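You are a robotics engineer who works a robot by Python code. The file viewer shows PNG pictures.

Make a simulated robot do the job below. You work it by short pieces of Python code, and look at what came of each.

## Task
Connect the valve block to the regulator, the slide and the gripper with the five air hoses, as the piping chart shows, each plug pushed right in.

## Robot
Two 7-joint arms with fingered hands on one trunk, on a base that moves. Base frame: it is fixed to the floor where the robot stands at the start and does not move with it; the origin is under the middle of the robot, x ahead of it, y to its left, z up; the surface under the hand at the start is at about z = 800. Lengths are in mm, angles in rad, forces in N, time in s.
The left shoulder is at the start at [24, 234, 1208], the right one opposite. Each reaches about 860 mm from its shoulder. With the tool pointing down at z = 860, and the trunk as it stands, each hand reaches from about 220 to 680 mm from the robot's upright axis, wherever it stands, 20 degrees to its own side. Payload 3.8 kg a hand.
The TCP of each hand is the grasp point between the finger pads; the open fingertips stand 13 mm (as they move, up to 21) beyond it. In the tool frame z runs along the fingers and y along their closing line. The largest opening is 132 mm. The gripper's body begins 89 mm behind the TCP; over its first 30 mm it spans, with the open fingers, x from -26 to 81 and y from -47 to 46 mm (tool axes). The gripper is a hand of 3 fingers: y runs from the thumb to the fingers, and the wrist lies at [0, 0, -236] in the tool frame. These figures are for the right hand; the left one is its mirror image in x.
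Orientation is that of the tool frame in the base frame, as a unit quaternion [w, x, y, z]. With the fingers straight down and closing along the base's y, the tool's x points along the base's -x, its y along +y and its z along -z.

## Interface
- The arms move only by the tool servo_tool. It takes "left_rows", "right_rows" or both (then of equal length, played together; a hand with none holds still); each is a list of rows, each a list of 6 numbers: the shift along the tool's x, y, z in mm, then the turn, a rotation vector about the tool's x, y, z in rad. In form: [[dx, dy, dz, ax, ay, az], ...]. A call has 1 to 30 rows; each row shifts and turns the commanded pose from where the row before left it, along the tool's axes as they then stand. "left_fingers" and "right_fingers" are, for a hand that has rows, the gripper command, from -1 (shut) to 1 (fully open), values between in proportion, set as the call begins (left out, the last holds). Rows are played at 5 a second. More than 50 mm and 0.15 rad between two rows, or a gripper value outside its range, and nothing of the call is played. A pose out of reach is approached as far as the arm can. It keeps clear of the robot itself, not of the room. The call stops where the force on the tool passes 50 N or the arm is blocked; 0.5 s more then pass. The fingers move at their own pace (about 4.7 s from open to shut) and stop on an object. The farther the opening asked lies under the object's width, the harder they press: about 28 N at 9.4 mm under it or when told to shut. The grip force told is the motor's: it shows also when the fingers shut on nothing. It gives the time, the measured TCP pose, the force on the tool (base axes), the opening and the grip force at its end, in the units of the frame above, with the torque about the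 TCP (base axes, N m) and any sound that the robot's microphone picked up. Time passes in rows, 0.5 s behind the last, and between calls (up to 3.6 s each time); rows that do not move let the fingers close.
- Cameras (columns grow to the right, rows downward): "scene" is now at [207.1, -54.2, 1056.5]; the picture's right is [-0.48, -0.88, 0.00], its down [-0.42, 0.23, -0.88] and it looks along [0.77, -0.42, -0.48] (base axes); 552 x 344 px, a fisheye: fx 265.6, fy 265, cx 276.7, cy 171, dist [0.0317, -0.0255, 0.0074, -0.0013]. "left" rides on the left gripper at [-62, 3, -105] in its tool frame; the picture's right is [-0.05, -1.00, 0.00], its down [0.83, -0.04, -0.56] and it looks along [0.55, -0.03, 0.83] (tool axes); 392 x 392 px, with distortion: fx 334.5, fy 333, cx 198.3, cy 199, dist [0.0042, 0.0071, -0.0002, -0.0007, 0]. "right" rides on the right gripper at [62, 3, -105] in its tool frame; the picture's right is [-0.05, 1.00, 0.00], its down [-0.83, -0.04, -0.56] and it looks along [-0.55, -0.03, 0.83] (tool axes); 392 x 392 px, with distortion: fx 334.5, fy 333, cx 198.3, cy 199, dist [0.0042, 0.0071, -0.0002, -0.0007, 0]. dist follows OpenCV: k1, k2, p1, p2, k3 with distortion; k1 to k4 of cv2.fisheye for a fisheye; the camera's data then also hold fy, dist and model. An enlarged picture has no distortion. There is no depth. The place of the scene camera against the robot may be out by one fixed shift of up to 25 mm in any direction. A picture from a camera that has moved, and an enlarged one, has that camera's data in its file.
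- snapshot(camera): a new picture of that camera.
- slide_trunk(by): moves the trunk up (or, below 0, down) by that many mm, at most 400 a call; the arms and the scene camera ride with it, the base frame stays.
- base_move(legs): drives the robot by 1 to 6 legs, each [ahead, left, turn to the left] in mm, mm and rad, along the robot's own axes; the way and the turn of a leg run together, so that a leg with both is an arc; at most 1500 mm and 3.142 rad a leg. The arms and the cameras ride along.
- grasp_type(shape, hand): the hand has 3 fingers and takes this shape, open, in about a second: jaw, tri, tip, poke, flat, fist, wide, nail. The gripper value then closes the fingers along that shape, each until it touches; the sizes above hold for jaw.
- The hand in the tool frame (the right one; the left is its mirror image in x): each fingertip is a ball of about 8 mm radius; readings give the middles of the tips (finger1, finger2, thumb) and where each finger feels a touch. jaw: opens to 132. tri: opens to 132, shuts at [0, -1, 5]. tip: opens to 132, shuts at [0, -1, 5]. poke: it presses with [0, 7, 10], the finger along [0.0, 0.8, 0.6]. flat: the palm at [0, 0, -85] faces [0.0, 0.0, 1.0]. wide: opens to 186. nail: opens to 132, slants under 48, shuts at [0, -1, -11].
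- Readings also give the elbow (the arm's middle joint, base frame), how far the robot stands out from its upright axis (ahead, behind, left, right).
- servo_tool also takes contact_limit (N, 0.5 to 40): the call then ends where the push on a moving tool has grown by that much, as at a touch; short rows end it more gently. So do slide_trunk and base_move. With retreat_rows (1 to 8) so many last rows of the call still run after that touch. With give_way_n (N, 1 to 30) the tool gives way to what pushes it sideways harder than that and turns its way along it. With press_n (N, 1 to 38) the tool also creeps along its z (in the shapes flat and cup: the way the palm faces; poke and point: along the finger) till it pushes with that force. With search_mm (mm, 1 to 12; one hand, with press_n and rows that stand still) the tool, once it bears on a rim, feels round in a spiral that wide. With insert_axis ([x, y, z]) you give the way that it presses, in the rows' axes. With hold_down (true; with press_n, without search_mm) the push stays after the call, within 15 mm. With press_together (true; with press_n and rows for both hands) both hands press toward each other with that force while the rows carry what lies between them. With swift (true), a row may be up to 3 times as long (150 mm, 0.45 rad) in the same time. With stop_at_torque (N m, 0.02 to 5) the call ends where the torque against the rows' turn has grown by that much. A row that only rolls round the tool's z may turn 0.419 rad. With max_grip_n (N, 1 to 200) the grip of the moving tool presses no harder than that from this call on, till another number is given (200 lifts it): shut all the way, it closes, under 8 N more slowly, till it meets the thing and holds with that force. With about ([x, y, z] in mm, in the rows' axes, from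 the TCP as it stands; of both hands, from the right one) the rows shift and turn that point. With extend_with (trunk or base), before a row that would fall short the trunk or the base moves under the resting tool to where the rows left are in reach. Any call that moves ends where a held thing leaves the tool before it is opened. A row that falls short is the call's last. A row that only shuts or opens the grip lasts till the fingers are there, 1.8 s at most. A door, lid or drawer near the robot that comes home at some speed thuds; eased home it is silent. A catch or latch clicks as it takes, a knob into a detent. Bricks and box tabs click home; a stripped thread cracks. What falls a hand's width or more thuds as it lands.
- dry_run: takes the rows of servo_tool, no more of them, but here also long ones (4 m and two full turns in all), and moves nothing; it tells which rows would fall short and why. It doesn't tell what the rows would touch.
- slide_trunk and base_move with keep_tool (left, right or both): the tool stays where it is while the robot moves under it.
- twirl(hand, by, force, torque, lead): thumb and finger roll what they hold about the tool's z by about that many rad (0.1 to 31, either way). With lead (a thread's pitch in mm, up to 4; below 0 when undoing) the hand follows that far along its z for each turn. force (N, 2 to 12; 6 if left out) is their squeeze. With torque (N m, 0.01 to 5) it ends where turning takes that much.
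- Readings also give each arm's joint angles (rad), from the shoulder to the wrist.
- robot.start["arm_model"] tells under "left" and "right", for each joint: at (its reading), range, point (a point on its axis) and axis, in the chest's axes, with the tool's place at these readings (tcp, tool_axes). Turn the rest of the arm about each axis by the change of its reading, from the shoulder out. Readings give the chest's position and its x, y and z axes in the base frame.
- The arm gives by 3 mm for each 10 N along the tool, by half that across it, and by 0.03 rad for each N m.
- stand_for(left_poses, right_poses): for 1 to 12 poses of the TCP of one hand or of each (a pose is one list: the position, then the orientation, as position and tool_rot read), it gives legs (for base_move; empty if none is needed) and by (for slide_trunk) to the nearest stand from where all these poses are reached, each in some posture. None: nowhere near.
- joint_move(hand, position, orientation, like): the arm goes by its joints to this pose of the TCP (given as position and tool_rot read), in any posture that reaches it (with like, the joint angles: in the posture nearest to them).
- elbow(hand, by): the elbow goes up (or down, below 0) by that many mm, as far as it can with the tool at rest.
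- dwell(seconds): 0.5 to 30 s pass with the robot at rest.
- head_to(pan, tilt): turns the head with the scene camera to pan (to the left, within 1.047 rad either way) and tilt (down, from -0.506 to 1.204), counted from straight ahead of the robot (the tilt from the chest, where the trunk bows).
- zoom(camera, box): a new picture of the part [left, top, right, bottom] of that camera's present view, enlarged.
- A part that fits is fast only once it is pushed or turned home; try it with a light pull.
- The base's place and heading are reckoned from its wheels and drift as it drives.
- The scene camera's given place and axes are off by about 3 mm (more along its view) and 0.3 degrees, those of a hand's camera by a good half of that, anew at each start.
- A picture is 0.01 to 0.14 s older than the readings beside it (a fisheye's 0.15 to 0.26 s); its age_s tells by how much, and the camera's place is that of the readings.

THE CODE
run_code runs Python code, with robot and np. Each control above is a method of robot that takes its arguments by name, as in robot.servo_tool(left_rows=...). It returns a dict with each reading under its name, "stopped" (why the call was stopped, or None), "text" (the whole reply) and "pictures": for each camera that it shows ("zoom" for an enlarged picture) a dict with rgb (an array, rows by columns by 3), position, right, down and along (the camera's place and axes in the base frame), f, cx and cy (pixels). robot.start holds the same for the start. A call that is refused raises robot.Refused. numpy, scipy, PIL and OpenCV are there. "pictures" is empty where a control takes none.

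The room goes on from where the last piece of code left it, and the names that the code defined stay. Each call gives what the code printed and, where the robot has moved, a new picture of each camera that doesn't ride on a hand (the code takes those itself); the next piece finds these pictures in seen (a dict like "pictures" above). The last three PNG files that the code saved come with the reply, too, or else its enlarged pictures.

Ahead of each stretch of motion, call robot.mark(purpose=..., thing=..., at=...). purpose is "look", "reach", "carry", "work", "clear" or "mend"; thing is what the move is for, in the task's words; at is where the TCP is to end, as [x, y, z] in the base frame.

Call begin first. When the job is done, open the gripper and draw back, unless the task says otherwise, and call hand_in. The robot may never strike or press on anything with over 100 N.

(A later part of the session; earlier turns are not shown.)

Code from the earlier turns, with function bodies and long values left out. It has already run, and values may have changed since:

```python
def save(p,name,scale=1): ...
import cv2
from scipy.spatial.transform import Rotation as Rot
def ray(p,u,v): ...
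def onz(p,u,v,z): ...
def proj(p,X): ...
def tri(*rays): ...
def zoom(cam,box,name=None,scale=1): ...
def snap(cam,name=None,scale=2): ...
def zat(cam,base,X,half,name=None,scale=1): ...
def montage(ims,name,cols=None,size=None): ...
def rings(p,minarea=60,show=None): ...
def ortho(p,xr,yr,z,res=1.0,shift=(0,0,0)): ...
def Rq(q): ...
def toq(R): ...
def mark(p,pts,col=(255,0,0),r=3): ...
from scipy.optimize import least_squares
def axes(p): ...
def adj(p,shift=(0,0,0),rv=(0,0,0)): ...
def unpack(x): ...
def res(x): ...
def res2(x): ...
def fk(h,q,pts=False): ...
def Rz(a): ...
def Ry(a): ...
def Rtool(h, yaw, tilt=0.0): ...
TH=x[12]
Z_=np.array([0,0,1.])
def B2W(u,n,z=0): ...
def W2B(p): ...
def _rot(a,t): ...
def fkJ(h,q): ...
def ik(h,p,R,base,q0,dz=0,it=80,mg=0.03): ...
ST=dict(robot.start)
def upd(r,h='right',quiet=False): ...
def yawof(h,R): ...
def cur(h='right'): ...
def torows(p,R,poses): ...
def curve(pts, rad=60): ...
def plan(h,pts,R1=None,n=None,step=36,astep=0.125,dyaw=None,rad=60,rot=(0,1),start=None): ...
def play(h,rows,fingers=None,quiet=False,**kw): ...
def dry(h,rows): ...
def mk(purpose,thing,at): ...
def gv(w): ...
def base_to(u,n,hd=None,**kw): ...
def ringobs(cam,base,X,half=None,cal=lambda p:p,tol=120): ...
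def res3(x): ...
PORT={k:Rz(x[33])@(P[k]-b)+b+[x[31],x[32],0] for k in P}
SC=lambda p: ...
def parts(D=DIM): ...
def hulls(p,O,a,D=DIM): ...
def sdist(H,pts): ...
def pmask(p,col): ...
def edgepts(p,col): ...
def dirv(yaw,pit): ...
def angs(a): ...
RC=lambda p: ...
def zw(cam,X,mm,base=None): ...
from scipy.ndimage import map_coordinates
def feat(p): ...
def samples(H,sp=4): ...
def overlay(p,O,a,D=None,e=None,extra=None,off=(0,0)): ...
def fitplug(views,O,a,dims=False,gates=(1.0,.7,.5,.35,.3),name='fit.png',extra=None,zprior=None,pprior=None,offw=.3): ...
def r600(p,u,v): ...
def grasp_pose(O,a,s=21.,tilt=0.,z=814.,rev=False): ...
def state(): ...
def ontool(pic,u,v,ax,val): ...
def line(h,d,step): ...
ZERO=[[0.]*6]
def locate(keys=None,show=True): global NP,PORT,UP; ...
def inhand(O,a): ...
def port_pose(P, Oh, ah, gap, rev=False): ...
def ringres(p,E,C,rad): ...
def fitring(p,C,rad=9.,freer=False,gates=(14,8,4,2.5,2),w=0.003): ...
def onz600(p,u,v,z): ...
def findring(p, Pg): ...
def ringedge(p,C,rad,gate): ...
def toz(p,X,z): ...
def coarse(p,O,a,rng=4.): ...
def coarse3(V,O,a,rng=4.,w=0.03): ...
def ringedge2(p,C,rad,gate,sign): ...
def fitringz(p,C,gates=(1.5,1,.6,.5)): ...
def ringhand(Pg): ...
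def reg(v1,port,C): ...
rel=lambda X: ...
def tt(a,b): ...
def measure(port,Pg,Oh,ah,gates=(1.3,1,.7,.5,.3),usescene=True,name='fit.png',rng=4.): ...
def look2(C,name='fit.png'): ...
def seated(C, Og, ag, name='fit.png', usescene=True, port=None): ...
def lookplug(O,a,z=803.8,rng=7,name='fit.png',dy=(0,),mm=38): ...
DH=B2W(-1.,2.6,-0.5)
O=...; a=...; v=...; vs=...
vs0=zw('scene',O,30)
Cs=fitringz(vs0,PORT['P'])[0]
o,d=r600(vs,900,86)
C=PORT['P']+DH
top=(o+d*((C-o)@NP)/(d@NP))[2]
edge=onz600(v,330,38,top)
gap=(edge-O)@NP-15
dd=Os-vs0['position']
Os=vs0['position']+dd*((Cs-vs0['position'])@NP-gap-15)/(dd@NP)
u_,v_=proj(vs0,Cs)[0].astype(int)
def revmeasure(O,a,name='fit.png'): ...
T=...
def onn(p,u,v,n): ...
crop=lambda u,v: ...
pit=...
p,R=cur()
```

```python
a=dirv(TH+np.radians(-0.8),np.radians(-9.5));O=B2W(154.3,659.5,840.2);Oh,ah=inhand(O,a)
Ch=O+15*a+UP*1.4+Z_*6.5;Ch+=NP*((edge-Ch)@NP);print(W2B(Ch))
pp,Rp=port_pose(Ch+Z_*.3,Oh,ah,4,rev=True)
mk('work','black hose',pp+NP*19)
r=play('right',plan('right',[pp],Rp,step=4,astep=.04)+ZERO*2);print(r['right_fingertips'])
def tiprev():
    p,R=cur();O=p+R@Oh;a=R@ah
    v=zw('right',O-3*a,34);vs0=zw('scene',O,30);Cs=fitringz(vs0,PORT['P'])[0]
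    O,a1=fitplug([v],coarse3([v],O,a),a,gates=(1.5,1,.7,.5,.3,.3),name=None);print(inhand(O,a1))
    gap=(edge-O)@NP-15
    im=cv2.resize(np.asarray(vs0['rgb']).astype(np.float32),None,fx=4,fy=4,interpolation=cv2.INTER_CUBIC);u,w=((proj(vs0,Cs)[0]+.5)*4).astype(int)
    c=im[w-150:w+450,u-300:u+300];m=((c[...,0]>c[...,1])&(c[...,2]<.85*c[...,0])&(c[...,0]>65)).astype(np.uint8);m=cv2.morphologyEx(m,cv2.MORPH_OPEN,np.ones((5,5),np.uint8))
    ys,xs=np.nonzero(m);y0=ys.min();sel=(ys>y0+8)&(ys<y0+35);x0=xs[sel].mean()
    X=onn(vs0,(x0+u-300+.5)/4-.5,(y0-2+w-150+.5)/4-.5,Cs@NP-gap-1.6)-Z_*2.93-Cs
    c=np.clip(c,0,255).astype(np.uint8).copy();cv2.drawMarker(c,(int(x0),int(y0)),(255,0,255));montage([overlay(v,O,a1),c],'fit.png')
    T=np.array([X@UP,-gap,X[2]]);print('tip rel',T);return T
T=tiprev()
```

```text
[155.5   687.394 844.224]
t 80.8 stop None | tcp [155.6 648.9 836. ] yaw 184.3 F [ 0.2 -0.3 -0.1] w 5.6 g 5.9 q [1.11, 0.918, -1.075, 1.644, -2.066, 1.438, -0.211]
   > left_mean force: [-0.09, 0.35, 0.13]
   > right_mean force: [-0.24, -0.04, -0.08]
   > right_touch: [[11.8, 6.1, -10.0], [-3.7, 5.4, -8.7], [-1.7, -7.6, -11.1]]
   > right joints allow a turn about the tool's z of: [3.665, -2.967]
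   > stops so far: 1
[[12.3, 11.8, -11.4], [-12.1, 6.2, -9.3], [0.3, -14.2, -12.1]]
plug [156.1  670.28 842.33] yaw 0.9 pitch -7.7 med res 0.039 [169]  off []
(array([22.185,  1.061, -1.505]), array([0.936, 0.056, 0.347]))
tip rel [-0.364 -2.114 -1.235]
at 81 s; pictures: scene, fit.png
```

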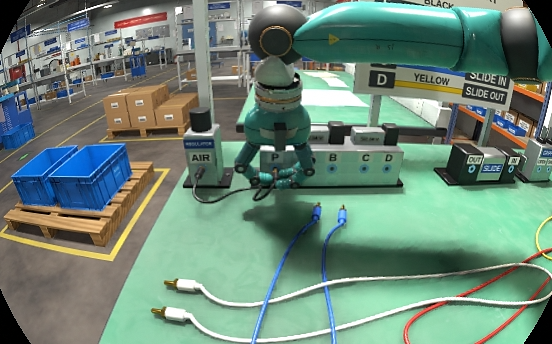

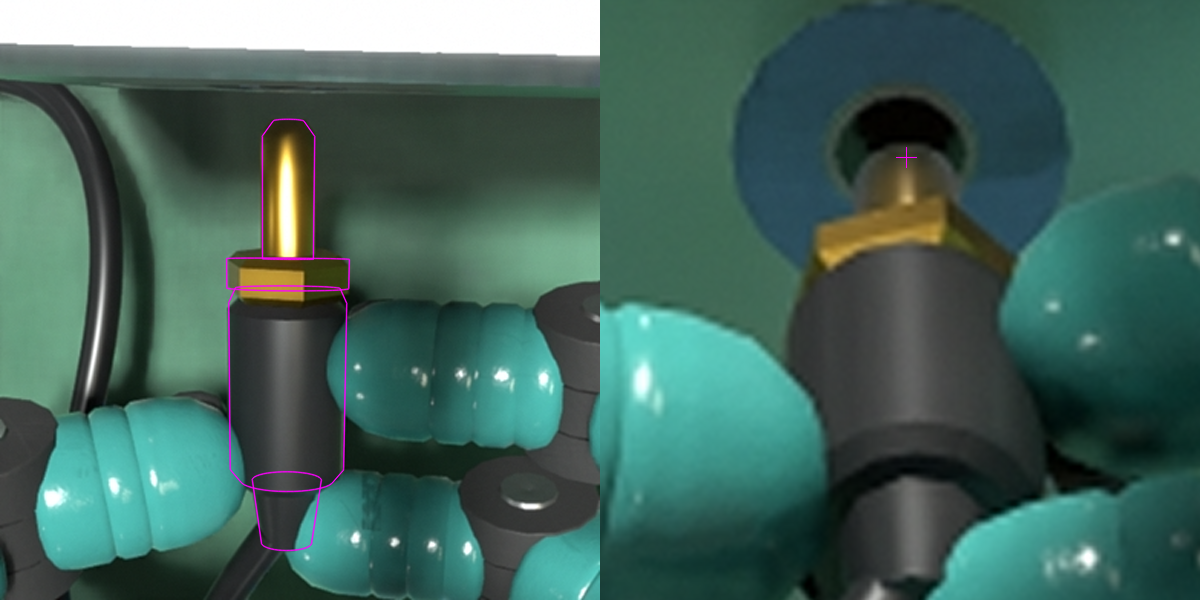

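```python
def feed(corr,gap,depth=5.):
    rows=line('right',NP*max(gap-1.5,1.5)+corr,2.5)+line('right',NP*(gap+depth-max(gap-1.5,1.5)),2.)
    return play('right',rows,contact_limit=6.)
def home(dist=16.,grip=10.,up=0.):
    return play('right',line('right',NP*(dist-6)+Z_*up,2.5)+line('right',NP*6,1.5)+ZERO,contact_limit=18.,max_grip_n=grip)
T2=tiprev();n0=cur()[0]@NP
r=feed(UP*0.3+Z_*(T[2]-T2[2]),3.8)
if not r['stopped'] and np.array(r['right_wrist_force'])@NP>-5:
    r=home()
print('advance',cur()[0]@NP-n0)
V=look2(Ch)
```

```text
plug [156.11 670.29 842.14] yaw 1.0 pitch -9.0 med res 0.041 [165]  off []
(array([22.158,  1.05 , -1.313]), array([0.928, 0.056, 0.368]))
tip rel [-0.353 -2.099 -1.25 ]
t 82.1 stop None | tcp [156.9 655.9 835.5] yaw 184.3 F [-1.3 -2.8  1.3] w 5.6 g 5.9 q [1.117, 0.909, -1.077, 1.609, -2.061, 1.429, -0.234]
   > right_touch: [[12.5, 6.1, -7.9], [-5.5, 4.8, -9.2], [-0.3, -7.7, -10.9]]
   > right joints allow a turn about the tool's z of: [3.84, -2.793]
   > stops so far: 1
t 84.1 stop None | tcp [156.2 667.2 835.8] yaw 184.4 F [ -0.2 -12.8   1.5] w 4.8 g 9.8 q [1.126, 0.902, -1.075, 1.559, -2.049, 1.415, -0.276]
   > right_touch: [[12.8, 6.6, -9.5], [-5.4, 4.6, -9.1], [-1.7, -7.5, -11.3]]
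   > right joints allow a turn about the tool's z of: [3.84, -2.793]
   > heard: snap
   > stops so far: 1
advance 18.236842338441875
at 84 s; pictures: scene, fit.png
```

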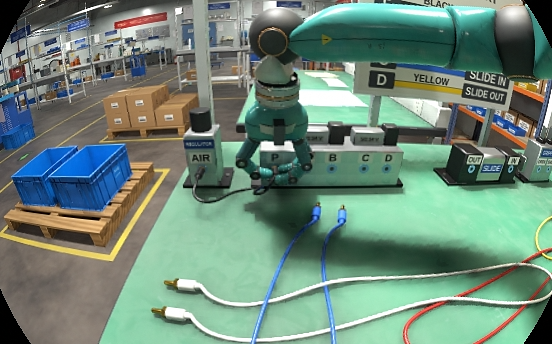

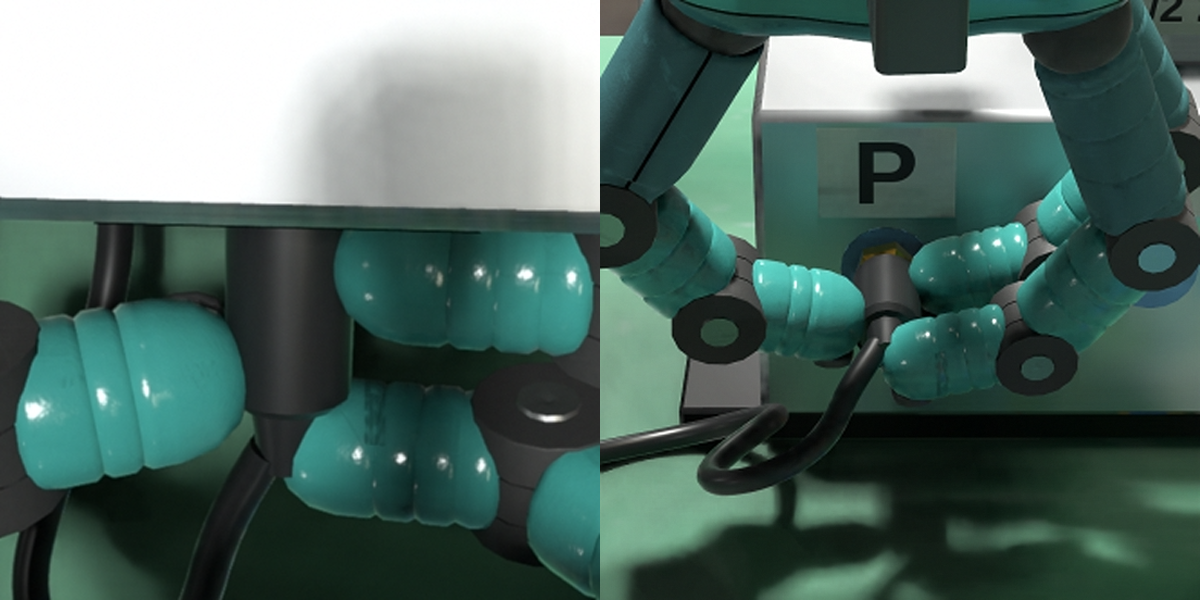

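```python
def plan(h,pts,R1=None,n=None,step=36,astep=0.135,dyaw=None,rad=60,rot=(0,1),start=None,trot=None,roll=None):
    p0,R0=start or cur(h);R1=R0 if R1 is None else R1
    C,s=curve([p0]+list(pts),rad)
    if dyaw is None: dyaw=(yawof(h,R1)-yawof(h,R0)+np.pi)%(2*np.pi)-np.pi
    rest=Rot.from_matrix((Rz(dyaw)@R0).T@R1).as_rotvec();trot=trot or rot
    m=n or 1
    while True:
        w=np.minimum(np.minimum(np.arange(m)+.7,np.arange(m)[::-1]+.7),2.7);ts=np.cumsum(w)/w.sum()
        poses=[]
        for t in ts:
            tr=np.clip((t-rot[0])/(rot[1]-rot[0]),0,1);tt=np.clip((t-trot[0])/(trot[1]-trot[0]),0,1)
            poses.append((np.array([np.interp(t*s[-1],s,C[:,k]) for k in range(3)]),Rz(dyaw*tr)@R0@Rot.from_rotvec(rest*tt).as_matrix()))
        a=np.round(np.array(torows(p0,R0,poses)),6);lim=np.where((abs(a[:,3:5]).max(1)==0)&(roll is not None),roll or 0,astep)
        if np.linalg.norm(a[:,:3],axis=1).max()<=step and (np.linalg.norm(a[:,3:],axis=1)<=lim).all(): return a.tolist()
        m+=1
def pulltest():
    F=-np.array(ST['right_wrist_force'])@NP;p0=cur()[0]
    r=play('right',line('right',-NP*(F*.55+4.),3.5)+ZERO*2)
    Fm=np.array(r['right_mean force'])@NP;back=(p0-cur()[0])@NP;print('pull %.1f N, gave %.1f mm'%(Fm,back));return Fm>3 and back<2.5
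def release(w=24):
    r=play('right',line('right',NP*2.5,3)+ZERO,fingers=gv(w),max_grip_n=20.);return r['right_gripper_width']>16
def sceneplug(u,n,yaw,pit=0.,z=804.3,name='fit0.png',rng=7):
    a=dirv(TH+np.radians(yaw),np.radians(pit));O=B2W(u,n,z);v=zw('scene',O-9*a,40)
    O=toz(v,coarse3([v],O,a,rng),z);return fitplug([v],O,a,gates=(2.5,2,1.5,1,.7,.5,.3),zprior=z,pprior=np.radians(pit),name=name)
OB2,aB2=sceneplug(52,615,-14)
OB1,aB1=sceneplug(89,624,-13,name='fit1.png')
ok=pulltest()
```

```text
plug [ 49.04 614.15 804.29] yaw -14.3 pitch 0.6 med res 0.055 [126]  off []
plug [ 89.01 623.57 804.31] yaw -15.2 pitch 0.9 med res 0.052 [130]  off []
t 85.4 stop None | tcp [155.4 664.5 835.5] yaw 184.0 F [ 0.4  6.8 -0.3] w 3.6 g 9.7 q [1.122, 0.908, -1.073, 1.581, -2.058, 1.422, -0.255]
   > left_mean force: [0.31, 0.07, 0.49]
   > right_mean force: [5.96, -1.75, 0.06]
   > right_touch: [[11.9, 6.2, -9.1], -, [-0.9, -6.9, -10.9]]
   > right joints allow a turn about the tool's z of: [3.84, -2.793]
   > stops so far: 1
pull 6.2 N, gave 2.7 mm
at 85 s; pictures: scene, fit0.png, fit1.png
```

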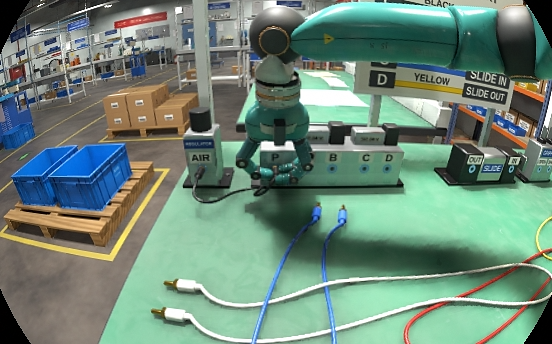

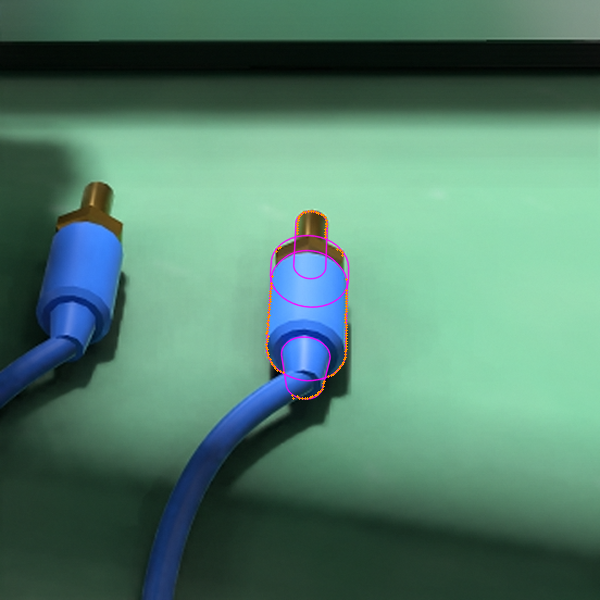

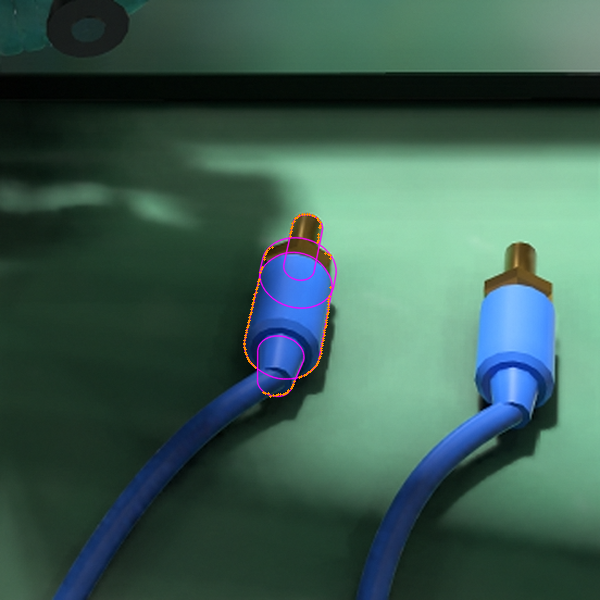

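```python
p,R=cur();mk('clear','black hose',p-NP*25+Z_*50)
if release():
    O,a=OB2+NP*2,aB2;pg=O-20.5*a;pg[2]=830;Rg=Rtool('right',angs(a)[0])
    mk('reach','blue hose',pg-Z_*32);p,R=cur()
    dy=(yawof('right',Rg)-yawof('right',R))%(2*np.pi)-2*np.pi
    rows=plan('right',[p-NP*22+Z_*45,B2W(115,585,880),pg+Z_*25,pg],Rg,dyaw=dy,rot=(0.3,0.92),trot=(0.08,0.29),roll=0.3,rad=30)+ZERO
    d=dry('right',rows)
    if 'every row' in d['text']:
        try: r=play('right',rows)
        except robot.Refused as e: print('refused',e)
        V=[zw('right',O-10*a,45),zw('scene',O-10*a,45)]
        O,a=fitplug(V,coarse3(V,O,a),a,gates=(2,1.5,1,.7,.5,.3),zprior=804.1);print(inhand(O,a))
        R1=snap('right','r1.png')
        zb=zw('scene',B2W(222,650,835),95);save(zb,'z0.png',2)
```

```text
t 86.3 stop None | tcp [156.  664.9 836.1] yaw 184.1 F [-0.4 -0.9  0.1] w 22.3 g 0.1 q [1.124, 0.906, -1.075, 1.58, -2.054, 1.422, -0.258]
   > right joints allow a turn about the tool's z of: [3.84, -2.793]
   > stops so far: 1
22 rows: every row is in reach
right fingertips at the last pose, as now bent (base frame): [[581.0, -126.0, 840.0], [600.0, -139.0, 840.0], [567.0, -167.0, 841.0]]
refused row 8 steps farther than a row can; nothing moved
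plug [ 48.57 617.74 804.04] yaw -14.3 pitch 1.6 med res 0.073 [35, 129]  off [0.589 1.898]
(array([-60.562, 103.666,  19.374]), array([0.931, 0.316, 0.183]))
at 86 s; pictures: scene, fit.png, r1.png, z0.png
```

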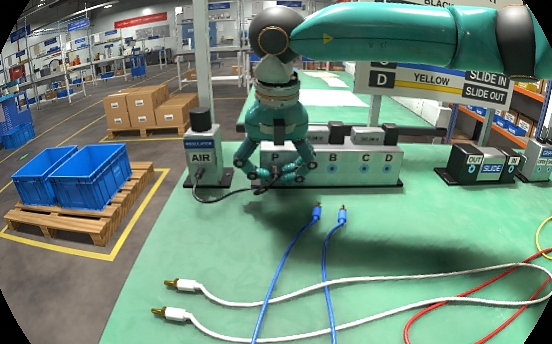

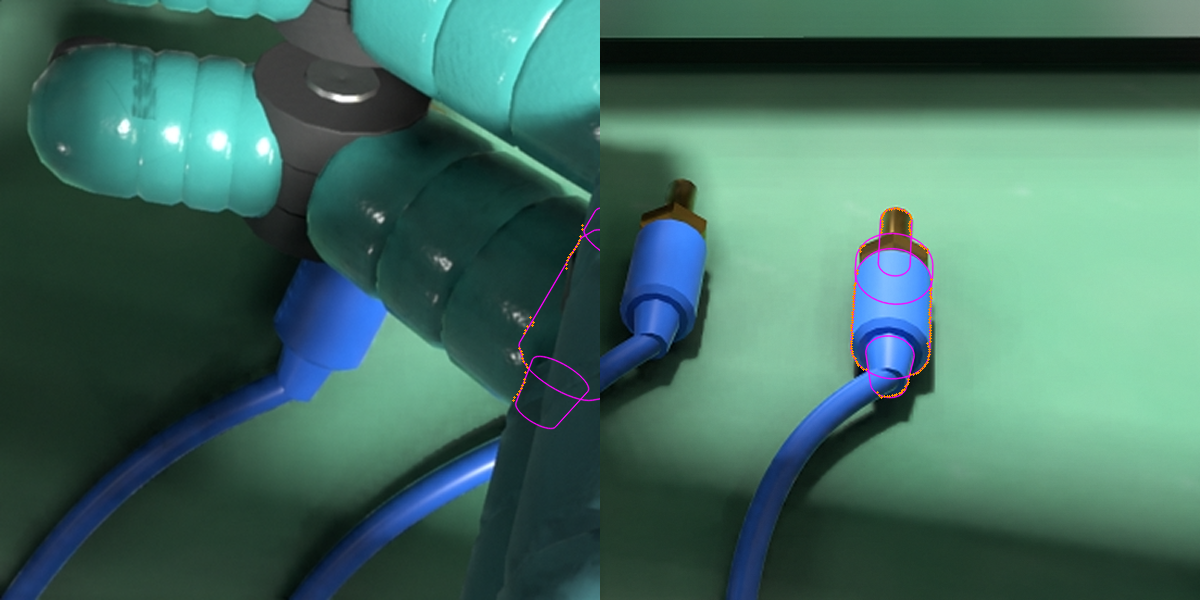

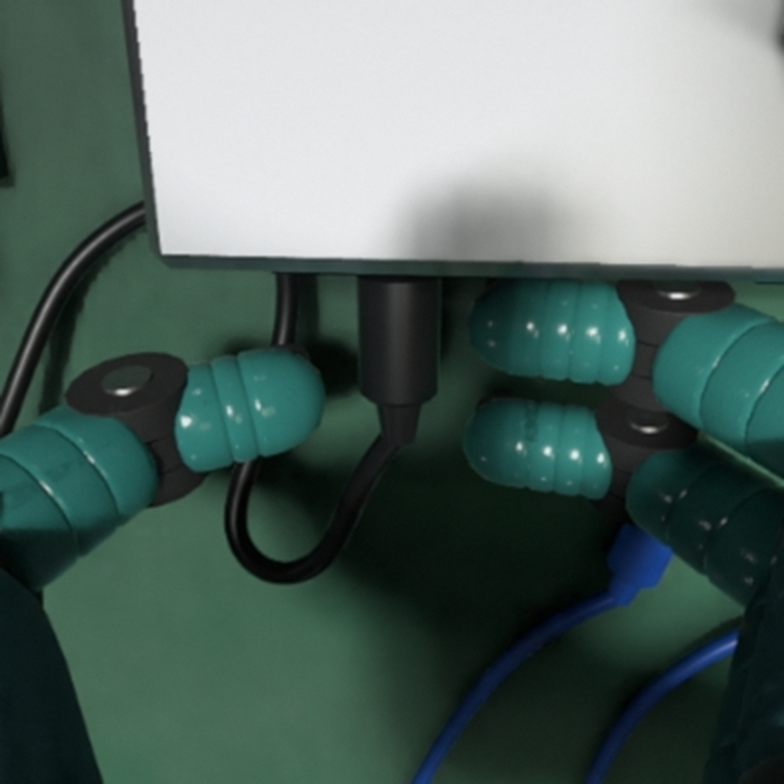

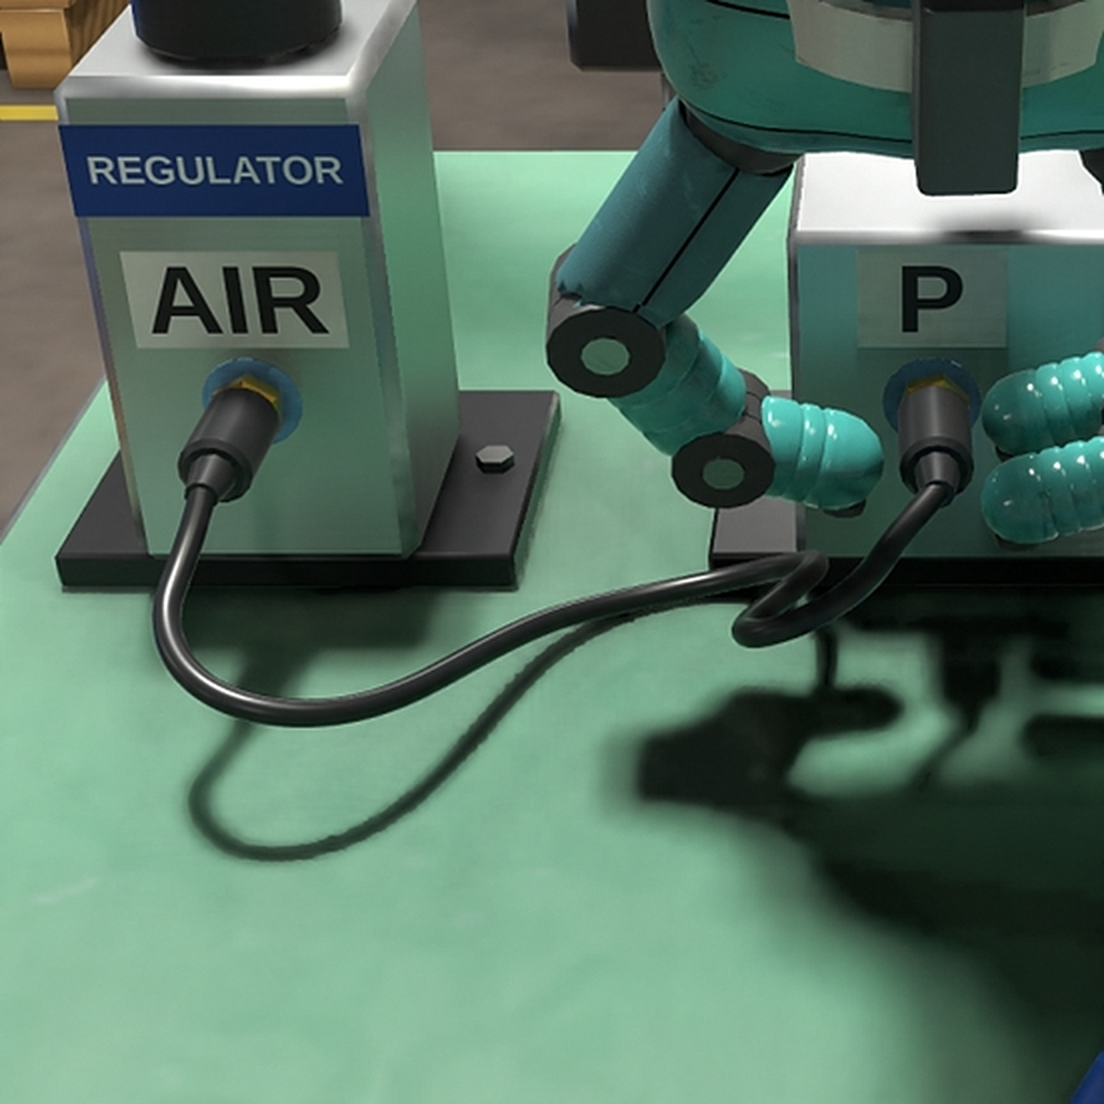

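```python
O,a=OB2+NP*2,aB2
rows=plan('right',[p-NP*30+Z_*40,B2W(115,585,875),pg+Z_*22,pg],Rg,dyaw=dy,rot=(0.12,0.98),trot=(0.1,0.9),astep=0.149,rad=30)+ZERO
d=dry('right',rows)
if 'every row' in d['text'] and len(rows)<=31:
    r=play('right',rows)
    V=[zw('right',O-10*a,45),zw('scene',O-10*a,45)]
    O,a=fitplug(V,coarse3(V,O,a),a,gates=(2,1.5,1,.7,.5,.3),zprior=804.1);print(inhand(O,a))
    R1=snap('right','r1.png')
```

```text
Traceback (most recent call last):
  File "code58", line 4, in <module>
    d=dry('right',rows)
  File "code10", line 55, in dry
    r=robot.dry_run(**{h+'_rows':rows});print(len(rows),'rows:',r['text']);return r
Refused: the rows must be a list of 1 to 30 entries
at 86 s; pictures: none, as the robot has not moved
```

```python
rows=plan('right',[p-NP*30+Z_*40,B2W(115,585,875),pg+Z_*22,pg],Rg,dyaw=dy,rot=(0.1,1),trot=(0.1,1),astep=0.149,rad=30)+ZERO
print(len(rows));d=dry('right',rows[:30])
if 'every row' in d['text'] and len(rows)<=31:
    r=play('right',rows)
    V=[zw('right',O-10*a,45),zw('scene',O-10*a,45)]
    O,a=fitplug(V,coarse3(V,O,a),a,gates=(2,1.5,1,.7,.5,.3),zprior=804.1);print(inhand(O,a))
    R1=snap('right','r1.png')
```

```text
30
30 rows: every row is in reach
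right fingertips at the last pose, as now bent (base frame): [[581.0, -126.0, 840.0], [601.0, -140.0, 840.0], [567.0, -168.0, 841.0]]
t 92.5 stop None | tcp [ 54.3 597.8 827.7] yaw -14.5 F [-0.  -0.4  0.3] w 23.7 g 0.0 q [0.648, 0.918, -0.497, 1.815, -2.08, 1.763, 3.009]
   > right joints allow a turn about the tool's z of: [0.175, -6.109]
   > stops so far: 1
plug [ 47.8  616.02 804.1 ] yaw -14.8 pitch 1.4 med res 0.090 [192, 126]  off [-0.527  0.881]
(array([-19.16 ,  -1.834,  23.689]), array([-1.   , -0.007, -0.02 ]))
at 93 s; pictures: scene, fit.png, r1.png
```

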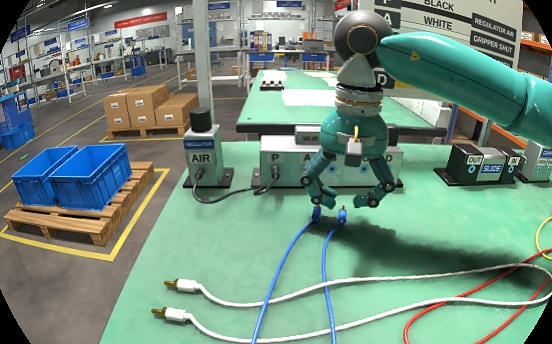

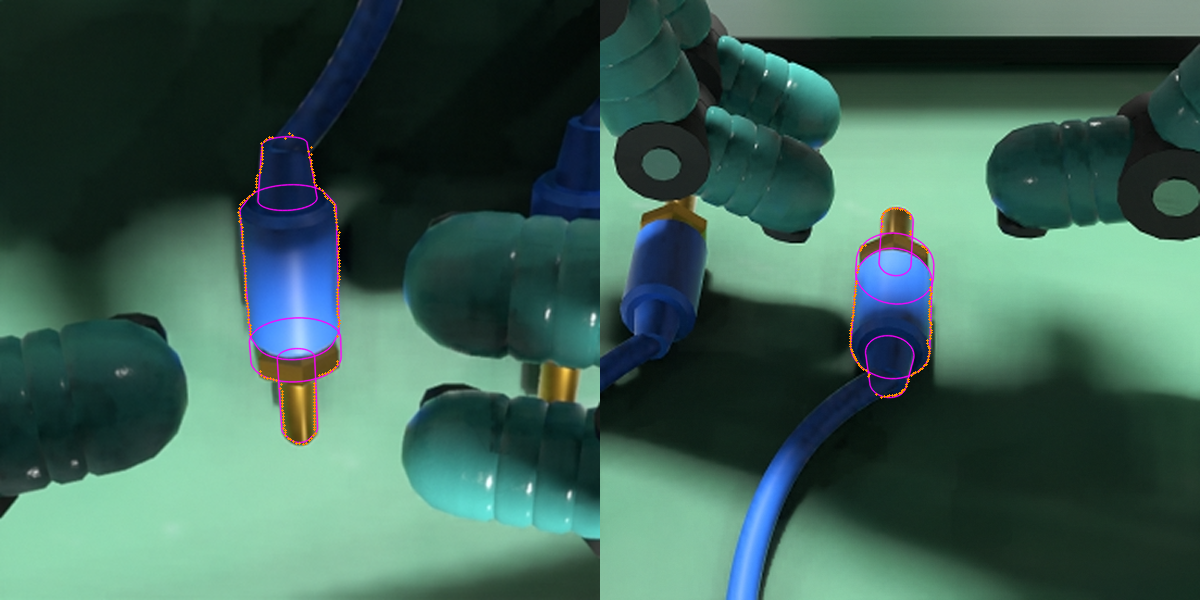

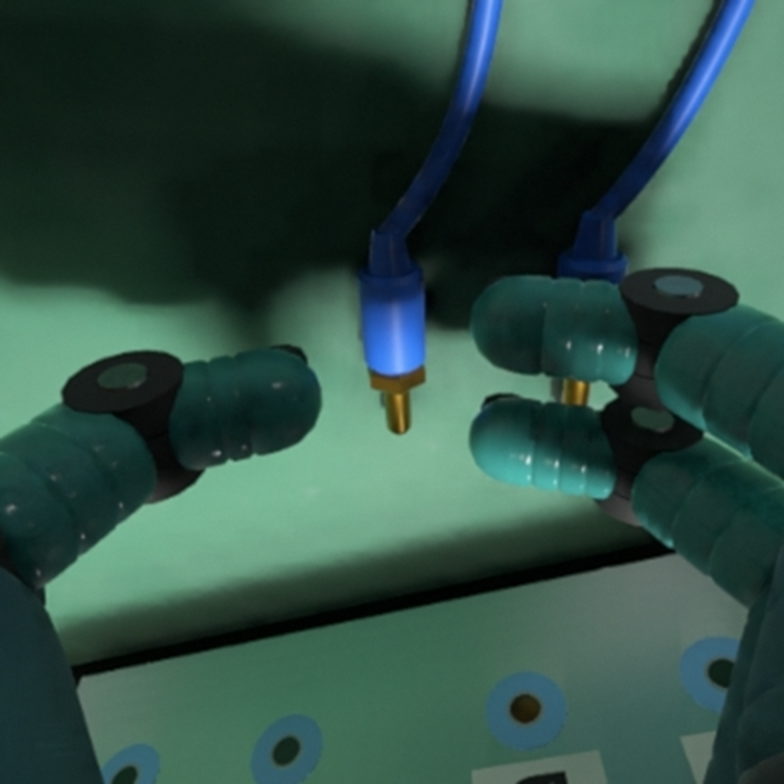

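```python
TILT=0.05
def sweep(O,a,by,s=19.5,zs=805.,tilt=TILT,dyaw=0.):
    # by: how far the plug is eased along the tool's y (signed)
    Rg=Rtool('right',angs(a)[0]+dyaw,tilt);y=Rg[:,1];ah_=dirv(angs(a)[0],0);sg=np.sign(by)
    p1=O-s*ah_+y*sg*1.5;p1[2]=zs;p2=p1+y*(by-sg*1);p3=p1+y*(by+sg*4.5);p3[2]=801.
    return play('right',plan('right',[p1,p2,p3],Rg,step=7,rad=5,rot=(0,.4))+ZERO,contact_limit=6.),y
r,y=sweep(O,a,-13)
O,a,v=lookplug(O-y*13,dirv(angs(a)[0],0),z=804.1)
```

```text
t 94.8 stop None | tcp [ 35.  591.6 803.4] yaw -14.7 F [ 0.7  0.6 -0.6] w 23.7 g 0.1 q [0.552, 0.923, -0.473, 1.861, -2.162, 1.723, 2.998]
   > right joints allow a turn about the tool's z of: [0.175, -6.109]
   > stops so far: 1
plug [ 38.18 611.73 804.13] yaw -16.3 pitch 2.3 med res 0.057 [149]  off []
inhand (array([-18.677,   8.174,   0.095]), array([-1.   , -0.027,  0.003]))
at 95 s; pictures: scene, fit.png
```

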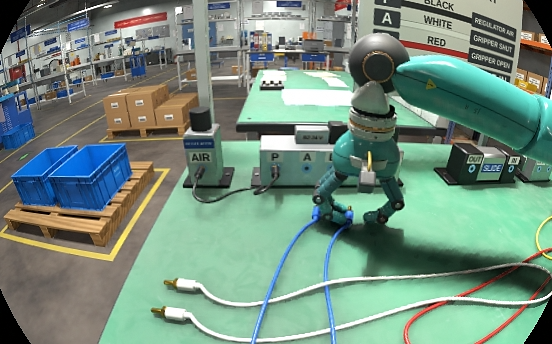

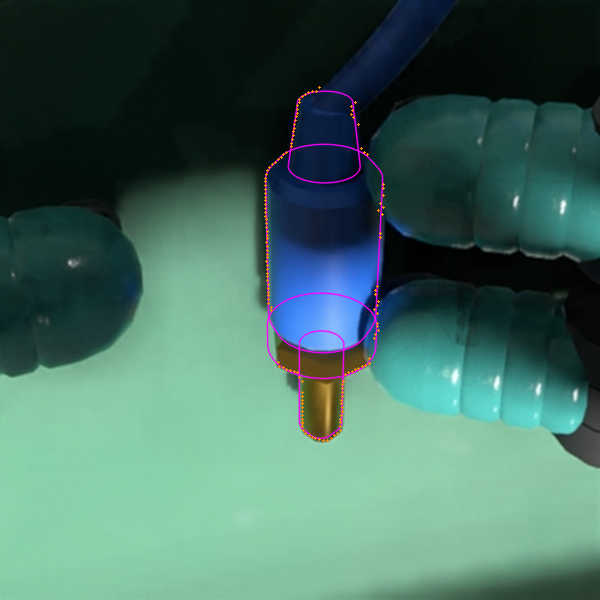

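```python
def close_on(O,a,yoff=0.,s=20.3,tilt=TILT,force=6.5,step=7,zend=798.5,dyaw=0.):
    # yoff: where the plug lies along the tool's y when the nails land
    Rg=Rtool('right',angs(a)[0]+dyaw,tilt);pg=O-s*dirv(angs(a)[0],0)-Rg[:,1]*(yoff-.8);pg[2]=zend
    r=play('right',plan('right',[pg],Rg,step=step,rot=(0,.6)))
    if r['stopped']: return None
    r=play('right',[[0,yoff*.13,0,0,0,0]]*4+ZERO*4,fingers=-1,max_grip_n=force,press_n=3.);print(r['right_fingertips'])
    return r
def held(Oh=(-20.5,-1,-7.5),ah=(-1,0.02,.05),name='fit.png',rng=4):
    p,R=cur();O=p+R@np.array(Oh);a=R@np.array(ah);a/=np.linalg.norm(a)
    v=zw('right',O-8*a,28);O,a=fitplug([v],coarse3([v],O,a,rng),a,gates=(2,1.5,1,.7,.5,.3,.3),name=name)
    Oh,ah=inhand(O,a);print('inhand',Oh,ah);return Oh,ah
r=close_on(O,a,yoff=6.,step=3)
Oh,ah=held()
```

```text
t 95.7 stop None | tcp [ 38.1 590.1 798.5] yaw -15.9 F [0.2 0.8 0.9] w 23.7 g 0.0 q [0.536, 0.874, -0.452, 1.847, -2.215, 1.749, 3.002]
   > right_touch: [[16.1, 14.0, -3.0], -, -]
   > right joints allow a turn about the tool's z of: [0.175, -6.283]
   > stops so far: 1
t 98.9 stop None | tcp [ 39.  591.5 796. ] yaw -16.2 F [-0.4  0.3  3.1] w 8.1 g 6.5 q [0.541, 0.869, -0.457, 1.841, -2.218, 1.749, 3.004]
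   > left_mean force: [-0.21, -0.02, -0.11]
   > right_mean force: [-0.29, -0.87, 3.12]
   > right_touch: [[8.8, 8.1, -8.0], [-10.6, 4.7, -9.5], [-1.0, -7.6, -11.8]]
   > right joints allow a turn about the tool's z of: [0.175, -6.283]
   > stops so far: 1
[[12.2, 10.4, -10.5], [-12.3, 10.9, -10.6], [0.0, -13.2, -12.3]]
plug [ 30.37 613.81 799.24] yaw -19.4 pitch 10.3 med res 0.050 [121]  off []
inhand [-23.92  -2.12  -2.03] [-0.99  -0.056 -0.129]
at 99 s; pictures: scene, fit.png
```

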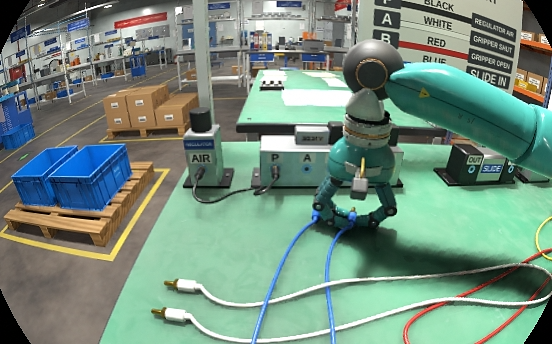

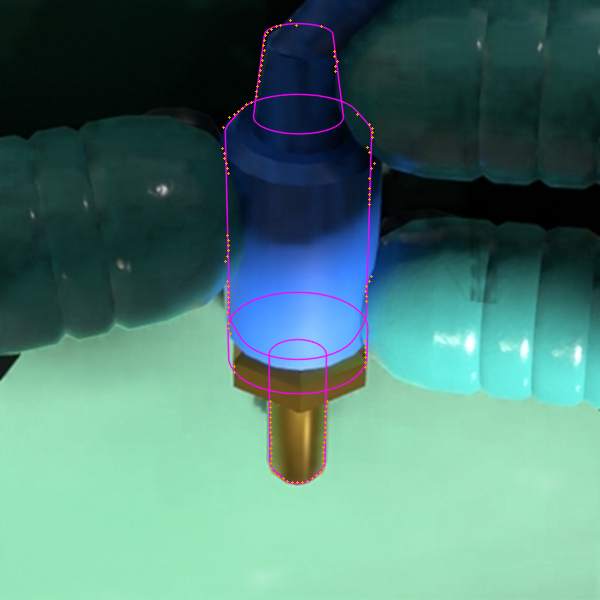

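```python
PROF=np.array([(-34,3.1),(-26.31,4.2),(-26.3,5.7),(-24.8,6.87),(-5.2,6.87),(-3.9,6.0),(-3.,7.0),(0,7.0),(0.01,2.93),(13.3,2.93),(14.9,1.75)])
CIRC=[(14.9,1.75,1),(13.3,2.93,1),(-5.2,6.87,1),(-24.8,6.87,.8),(-26.3,5.7,.5),(-34,3.1,.4),(0,7.0,.15)]
SEGS=[((1,2.93),(13.3,2.93),1),((-24.8,6.87),(-5.2,6.87),1),((-34,3.1),(-26.3,4.2),.5)]
def frame(a):
    e1=np.cross(a,Z_);e1/=np.linalg.norm(e1);return np.stack([a,e1,np.cross(a,e1)],1)
def msamples(p,O,a,sp=.5,balls=None,smax=99):
    F=frame(a);c=F.T@(p['position']-O);X=[];Tg=[];W=[]
    ph0=np.arctan2(c[2],c[1]);rho=np.hypot(c[1],c[2])
    for (s0,r0),(s1,r1),w in SEGS:
        k=(r1-r0)/(s1-s0);dp=np.arccos(np.clip((r0+k*(c[0]-s0))/rho,-1,1));t=np.linspace(0,1,int((s1-s0)/sp))
        for ph in (ph0+dp,ph0-dp):
            r=r0+(r1-r0)*t;X.append(np.stack([s0+(s1-s0)*t,r*np.cos(ph),r*np.sin(ph)],1));Tg.append(np.tile([1,k*np.cos(ph),k*np.sin(ph)],(len(t),1)));W.append(np.full(len(t),w))
    for s,r,w in CIRC:
        ph=np.arange(0,2*np.pi,sp/r);X.append(np.stack([np.full(len(ph),s),r*np.cos(ph),r*np.sin(ph)],1));Tg.append(np.stack([0*ph,-np.sin(ph),np.cos(ph)],1));W.append(np.full(len(ph),w))
    X,Tg,W=map(np.concatenate,(X,Tg,W));d=c-X;d/=np.linalg.norm(d,axis=1)[:,None]
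    Q=X[:,None]+d[:,None]*np.arange(.3,50,.3)[None,:,None]
    ins=np.hypot(Q[...,1],Q[...,2])<np.interp(Q[...,0],PROF[:,0],PROF[:,1],left=0,right=0)-.06
    ok=~ins.any(1)&(X[:,0]<smax)
    if balls is not None:
        for b in balls:
            v=F.T@(b-O)-X;t=np.maximum((v*d).sum(1),0);ok&=np.linalg.norm(v-d*t[:,None],axis=1)>8.
    return X[ok],Tg[ok],W[ok]
def pnorm(p,O,a,X,Tg):
    F=frame(a);P=proj(p,O+X@F.T);t=proj(p,O+(X+.01*Tg)@F.T)-P;n=np.stack([t[:,1],-t[:,0]],1);return P,n/(np.linalg.norm(n,axis=1)[:,None]+1e-12)
def fballs():
    p,R=cur();out=[]
    for t,sg in zip(np.array(ST['right_fingertips']),(1,1,-1)):
        for d in ((0,0),(7,-2.3),(14,-4.7),(21,-7),(27,-15),(33,-24),(39,-33)): out.append(p+R@(t+[0,sg*d[0],d[1]]))
    return out
def search(p,O,a,rng,yaws,pits,piv=-13.,balls=None,smax=99):
    s=np.dot(O-p['position'],p['along'])/p['f'];f=feat(p);sg=max(1.,0.25/s);Hh=f.shape[1]
    bl=[cv2.GaussianBlur(c,(0,0),sg) for c in f];gx=np.stack([cv2.Sobel(c,-1,1,0) for c in bl])/4*sg;gy=np.stack([cv2.Sobel(c,-1,0,1) for c in bl])/4*sg
    NB=12;GM=[]
    for b in range(NB):
        t=b*np.pi/NB;g1=np.linalg.norm(gx*np.cos(t)+gy*np.sin(t),axis=0);g2=np.linalg.norm(-gx*np.sin(t)+gy*np.cos(t),axis=0);GM.append(np.clip(g1-g2,0,.15)/.15)
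    GM=np.array(GM);g=np.arange(-rng,rng+.01,.25)/s;du,dv=[x.ravel() for x in np.meshgrid(g,g)];best=(-9,)
    br=cv2.resize(pmask(p,'Y')[1].astype(np.float32),(Hh,Hh))
    ix=lambda P:(np.clip(np.rint(P[:,1][None]+dv[:,None]),0,Hh-1).astype(int),np.clip(np.rint(P[:,0][None]+du[:,None]),0,Hh-1).astype(int))
    y0,p0=angs(a);M=O+piv*a
    for dy in yaws:
        for dp in pits:
            a2=dirv(y0+np.radians(dy),p0+np.radians(dp));O2=M-piv*a2;X,Tg,W=msamples(p,O2,a2,.8,balls,smax)
            if len(X)<10: continue
            P,n=pnorm(p,O2,a2,X,Tg);W=W*np.where(X[:,0]>0,1.6,1)
            b=np.rint(np.arctan2(n[:,1],n[:,0])/np.pi*NB).astype(int)%NB;iy,iu=ix(P);sc=(GM[b[None],iy,iu]*W).sum(1)/W.sum()
            iy,iu=ix(proj(p,O2+np.outer(np.linspace(5,min(13,smax),6),a2)));sc=sc+.12*br[iy,iu].mean(1)
            i=sc.argmax()
            if sc[i]>best[0]: best=(sc[i],O2+s*(du[i]*p['right']+dv[i]*p['down']),a2)
    return best
def refine(views,O,a,gates=(.8,.6,.45,.3,.3),prior=None,offw=3.,name='fit.png',extra=None,balls=None,smax=99,quiet=False):
    Fs=[feat(p) for p in views];x=np.r_[O,angs(a),np.zeros(2*len(views))];x0=x.copy()
    sc=[np.dot(O-p['position'],p['along'])/p['f'] for p in views];of=lambda x,i:x[5+2*i:7+2*i]/sc[i]*(i>0)
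    for g in gates:
        S=[]
        for i,(p,f,s) in enumerate(zip(views,Fs,sc)):
            a=dirv(*x[3:5]);X,Tg,W=msamples(p,x[:3],a,.5,balls,smax)
            if len(X)<3: S.append((X,np.zeros((0,2)),np.zeros((0,2)),W));continue
            P,n=pnorm(p,x[:3],a,X,Tg);P=P+of(x,i)
            w=max(g/s,2.2);t=np.arange(-w,w+.01,.2);Q=P[:,None]+n[:,None]*t[None,:,None]
            sm=lambda Q:np.stack([map_coordinates(c,[Q[...,1],Q[...,0]],order=1,mode='nearest') for c in f])
            G=np.linalg.norm(sm(Q+n[:,None])-sm(Q-n[:,None]),axis=0)
            pk=np.zeros_like(G,bool);pk[:,1:-1]=(G[:,1:-1]>=G[:,:-2])&(G[:,1:-1]>G[:,2:])
            Sc=np.minimum(G,.4)*pk*np.exp(-(t/w)**2*.7);j=Sc.argmax(1);ii=np.arange(len(P));ok=(Sc[ii,j]>0.06)&(P.min(1)>4)&(P.max(1)<f.shape[1]-5)
            S.append((X[ok],Q[ii,j][ok],n[ok],(W*np.sqrt(np.minimum(Sc[ii,j]/.2,1)))[ok]))
        def rf(x):
            a=dirv(*x[3:5]);F=frame(a);c=g/3;r=[]
            for i,(p,(X,E,n,W),s) in enumerate(zip(views,S,sc)):
                if len(E): d=((proj(p,x[:3]+X@F.T)+of(x,i)-E)*n).sum(1)*s;r.append(W*np.sign(d)*c*np.sqrt(np.log1p((d/c)**2)))
            return np.r_[np.concatenate(r),(x-x0)*np.r_[.01,.01,.01,.3,.3,np.full(2*len(views),offw)],prior(x[:3],a) if prior else 0]
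        so=least_squares(rf,x,x_scale=np.r_[1,1,1,.05,.05,np.ones(len(x)-5)],max_nfev=20);x=so.x
    O,a=x[:3],dirv(*x[3:5])
    if name:
        ims=[]
        for i,p in enumerate(views):
            im=overlay(p,None,a,extra=extra);k=600/p['rgb'].shape[0];X=msamples(p,O,a,.35,balls,smax)[0]
            if len(X):
                for u,v in proj(p,O+X@frame(a).T)+of(x,i): cv2.circle(im,(int(((u+.5)*k-.5)*16),int(((v+.5)*k-.5)*16)),10,(255,0,255),-1,cv2.LINE_AA,4)
            ims.append(im)
        montage(ims,name)
    if not quiet: print('plug',W2B(O).round(2),'yaw %.1f pitch %.1f'%(np.degrees(x[3]-TH),np.degrees(x[4])),'res %.3f'%np.median(abs(so.fun)),[len(s[1]) for s in S],'off',x[7:].round(2))
    return O,a
def gripprior(z=-9.,w=.6):
    def f(O,a):
        Oh,ah=inhand(O,a);return [w*((Oh+ah*(6*np.sign(Oh[0])-Oh[0])/ah[0])[2]-z)]
    return f
def held(Oh=(-20.5,-1,-8.3),ah=(-1,0.0,.05),name='fit.png',rng=4,yaws=range(-9,10,3),pits=range(-12,10,3),mm=28):
    p,R=cur();O=p+R@np.array(Oh);a=R@np.array(ah);a/=np.linalg.norm(a);B=fballs()
    v=zw('right',O-8*a,mm);s,O2,a=search(v,O,a,rng,yaws,pits,balls=B)
    pr=gripprior();d=O2-v['position'];t=least_squares(lambda t:pr(O2+d*t[0],a),[0.]).x[0]
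    O,a=refine([v],O2+d*t,a,prior=pr,balls=B,name=name)
    Oh,ah=inhand(O,a);print('score %.2f'%s,'inhand',Oh,ah);return Oh,ah
Oh,ah=held()
p,R=cur();O=p+R@Oh;a=R@ah
V=[zw('right',O-8*a,28),zw('scene',O-8*a,30)];s,Os,_=search(V[1],O,a,4,[0],[0],balls=fballs());V[1]=adj(V[1],O-Os);print(W2B(O-Os))
O,a=refine(V,O,a,offw=.05,balls=fballs(),name='fit2.png');print(inhand(O,a))
```

```text
plug [ 32.68 609.03 806.04] yaw -19.8 pitch 1.8 res 0.045 [220] off []
score 0.97 inhand [-19.042  -1.235  -9.091] [-0.998 -0.064  0.019]
[-0.501  0.481  0.876]
plug [ 33.21 607.63 807.54] yaw -19.8 pitch 0.8 res 0.047 [237, 232] off [-0.15  0.57]
(array([-17.623,  -1.118, -10.661]), array([-0.997, -0.064,  0.036]))
at 103 s; pictures: fit.png, fit2.png
```

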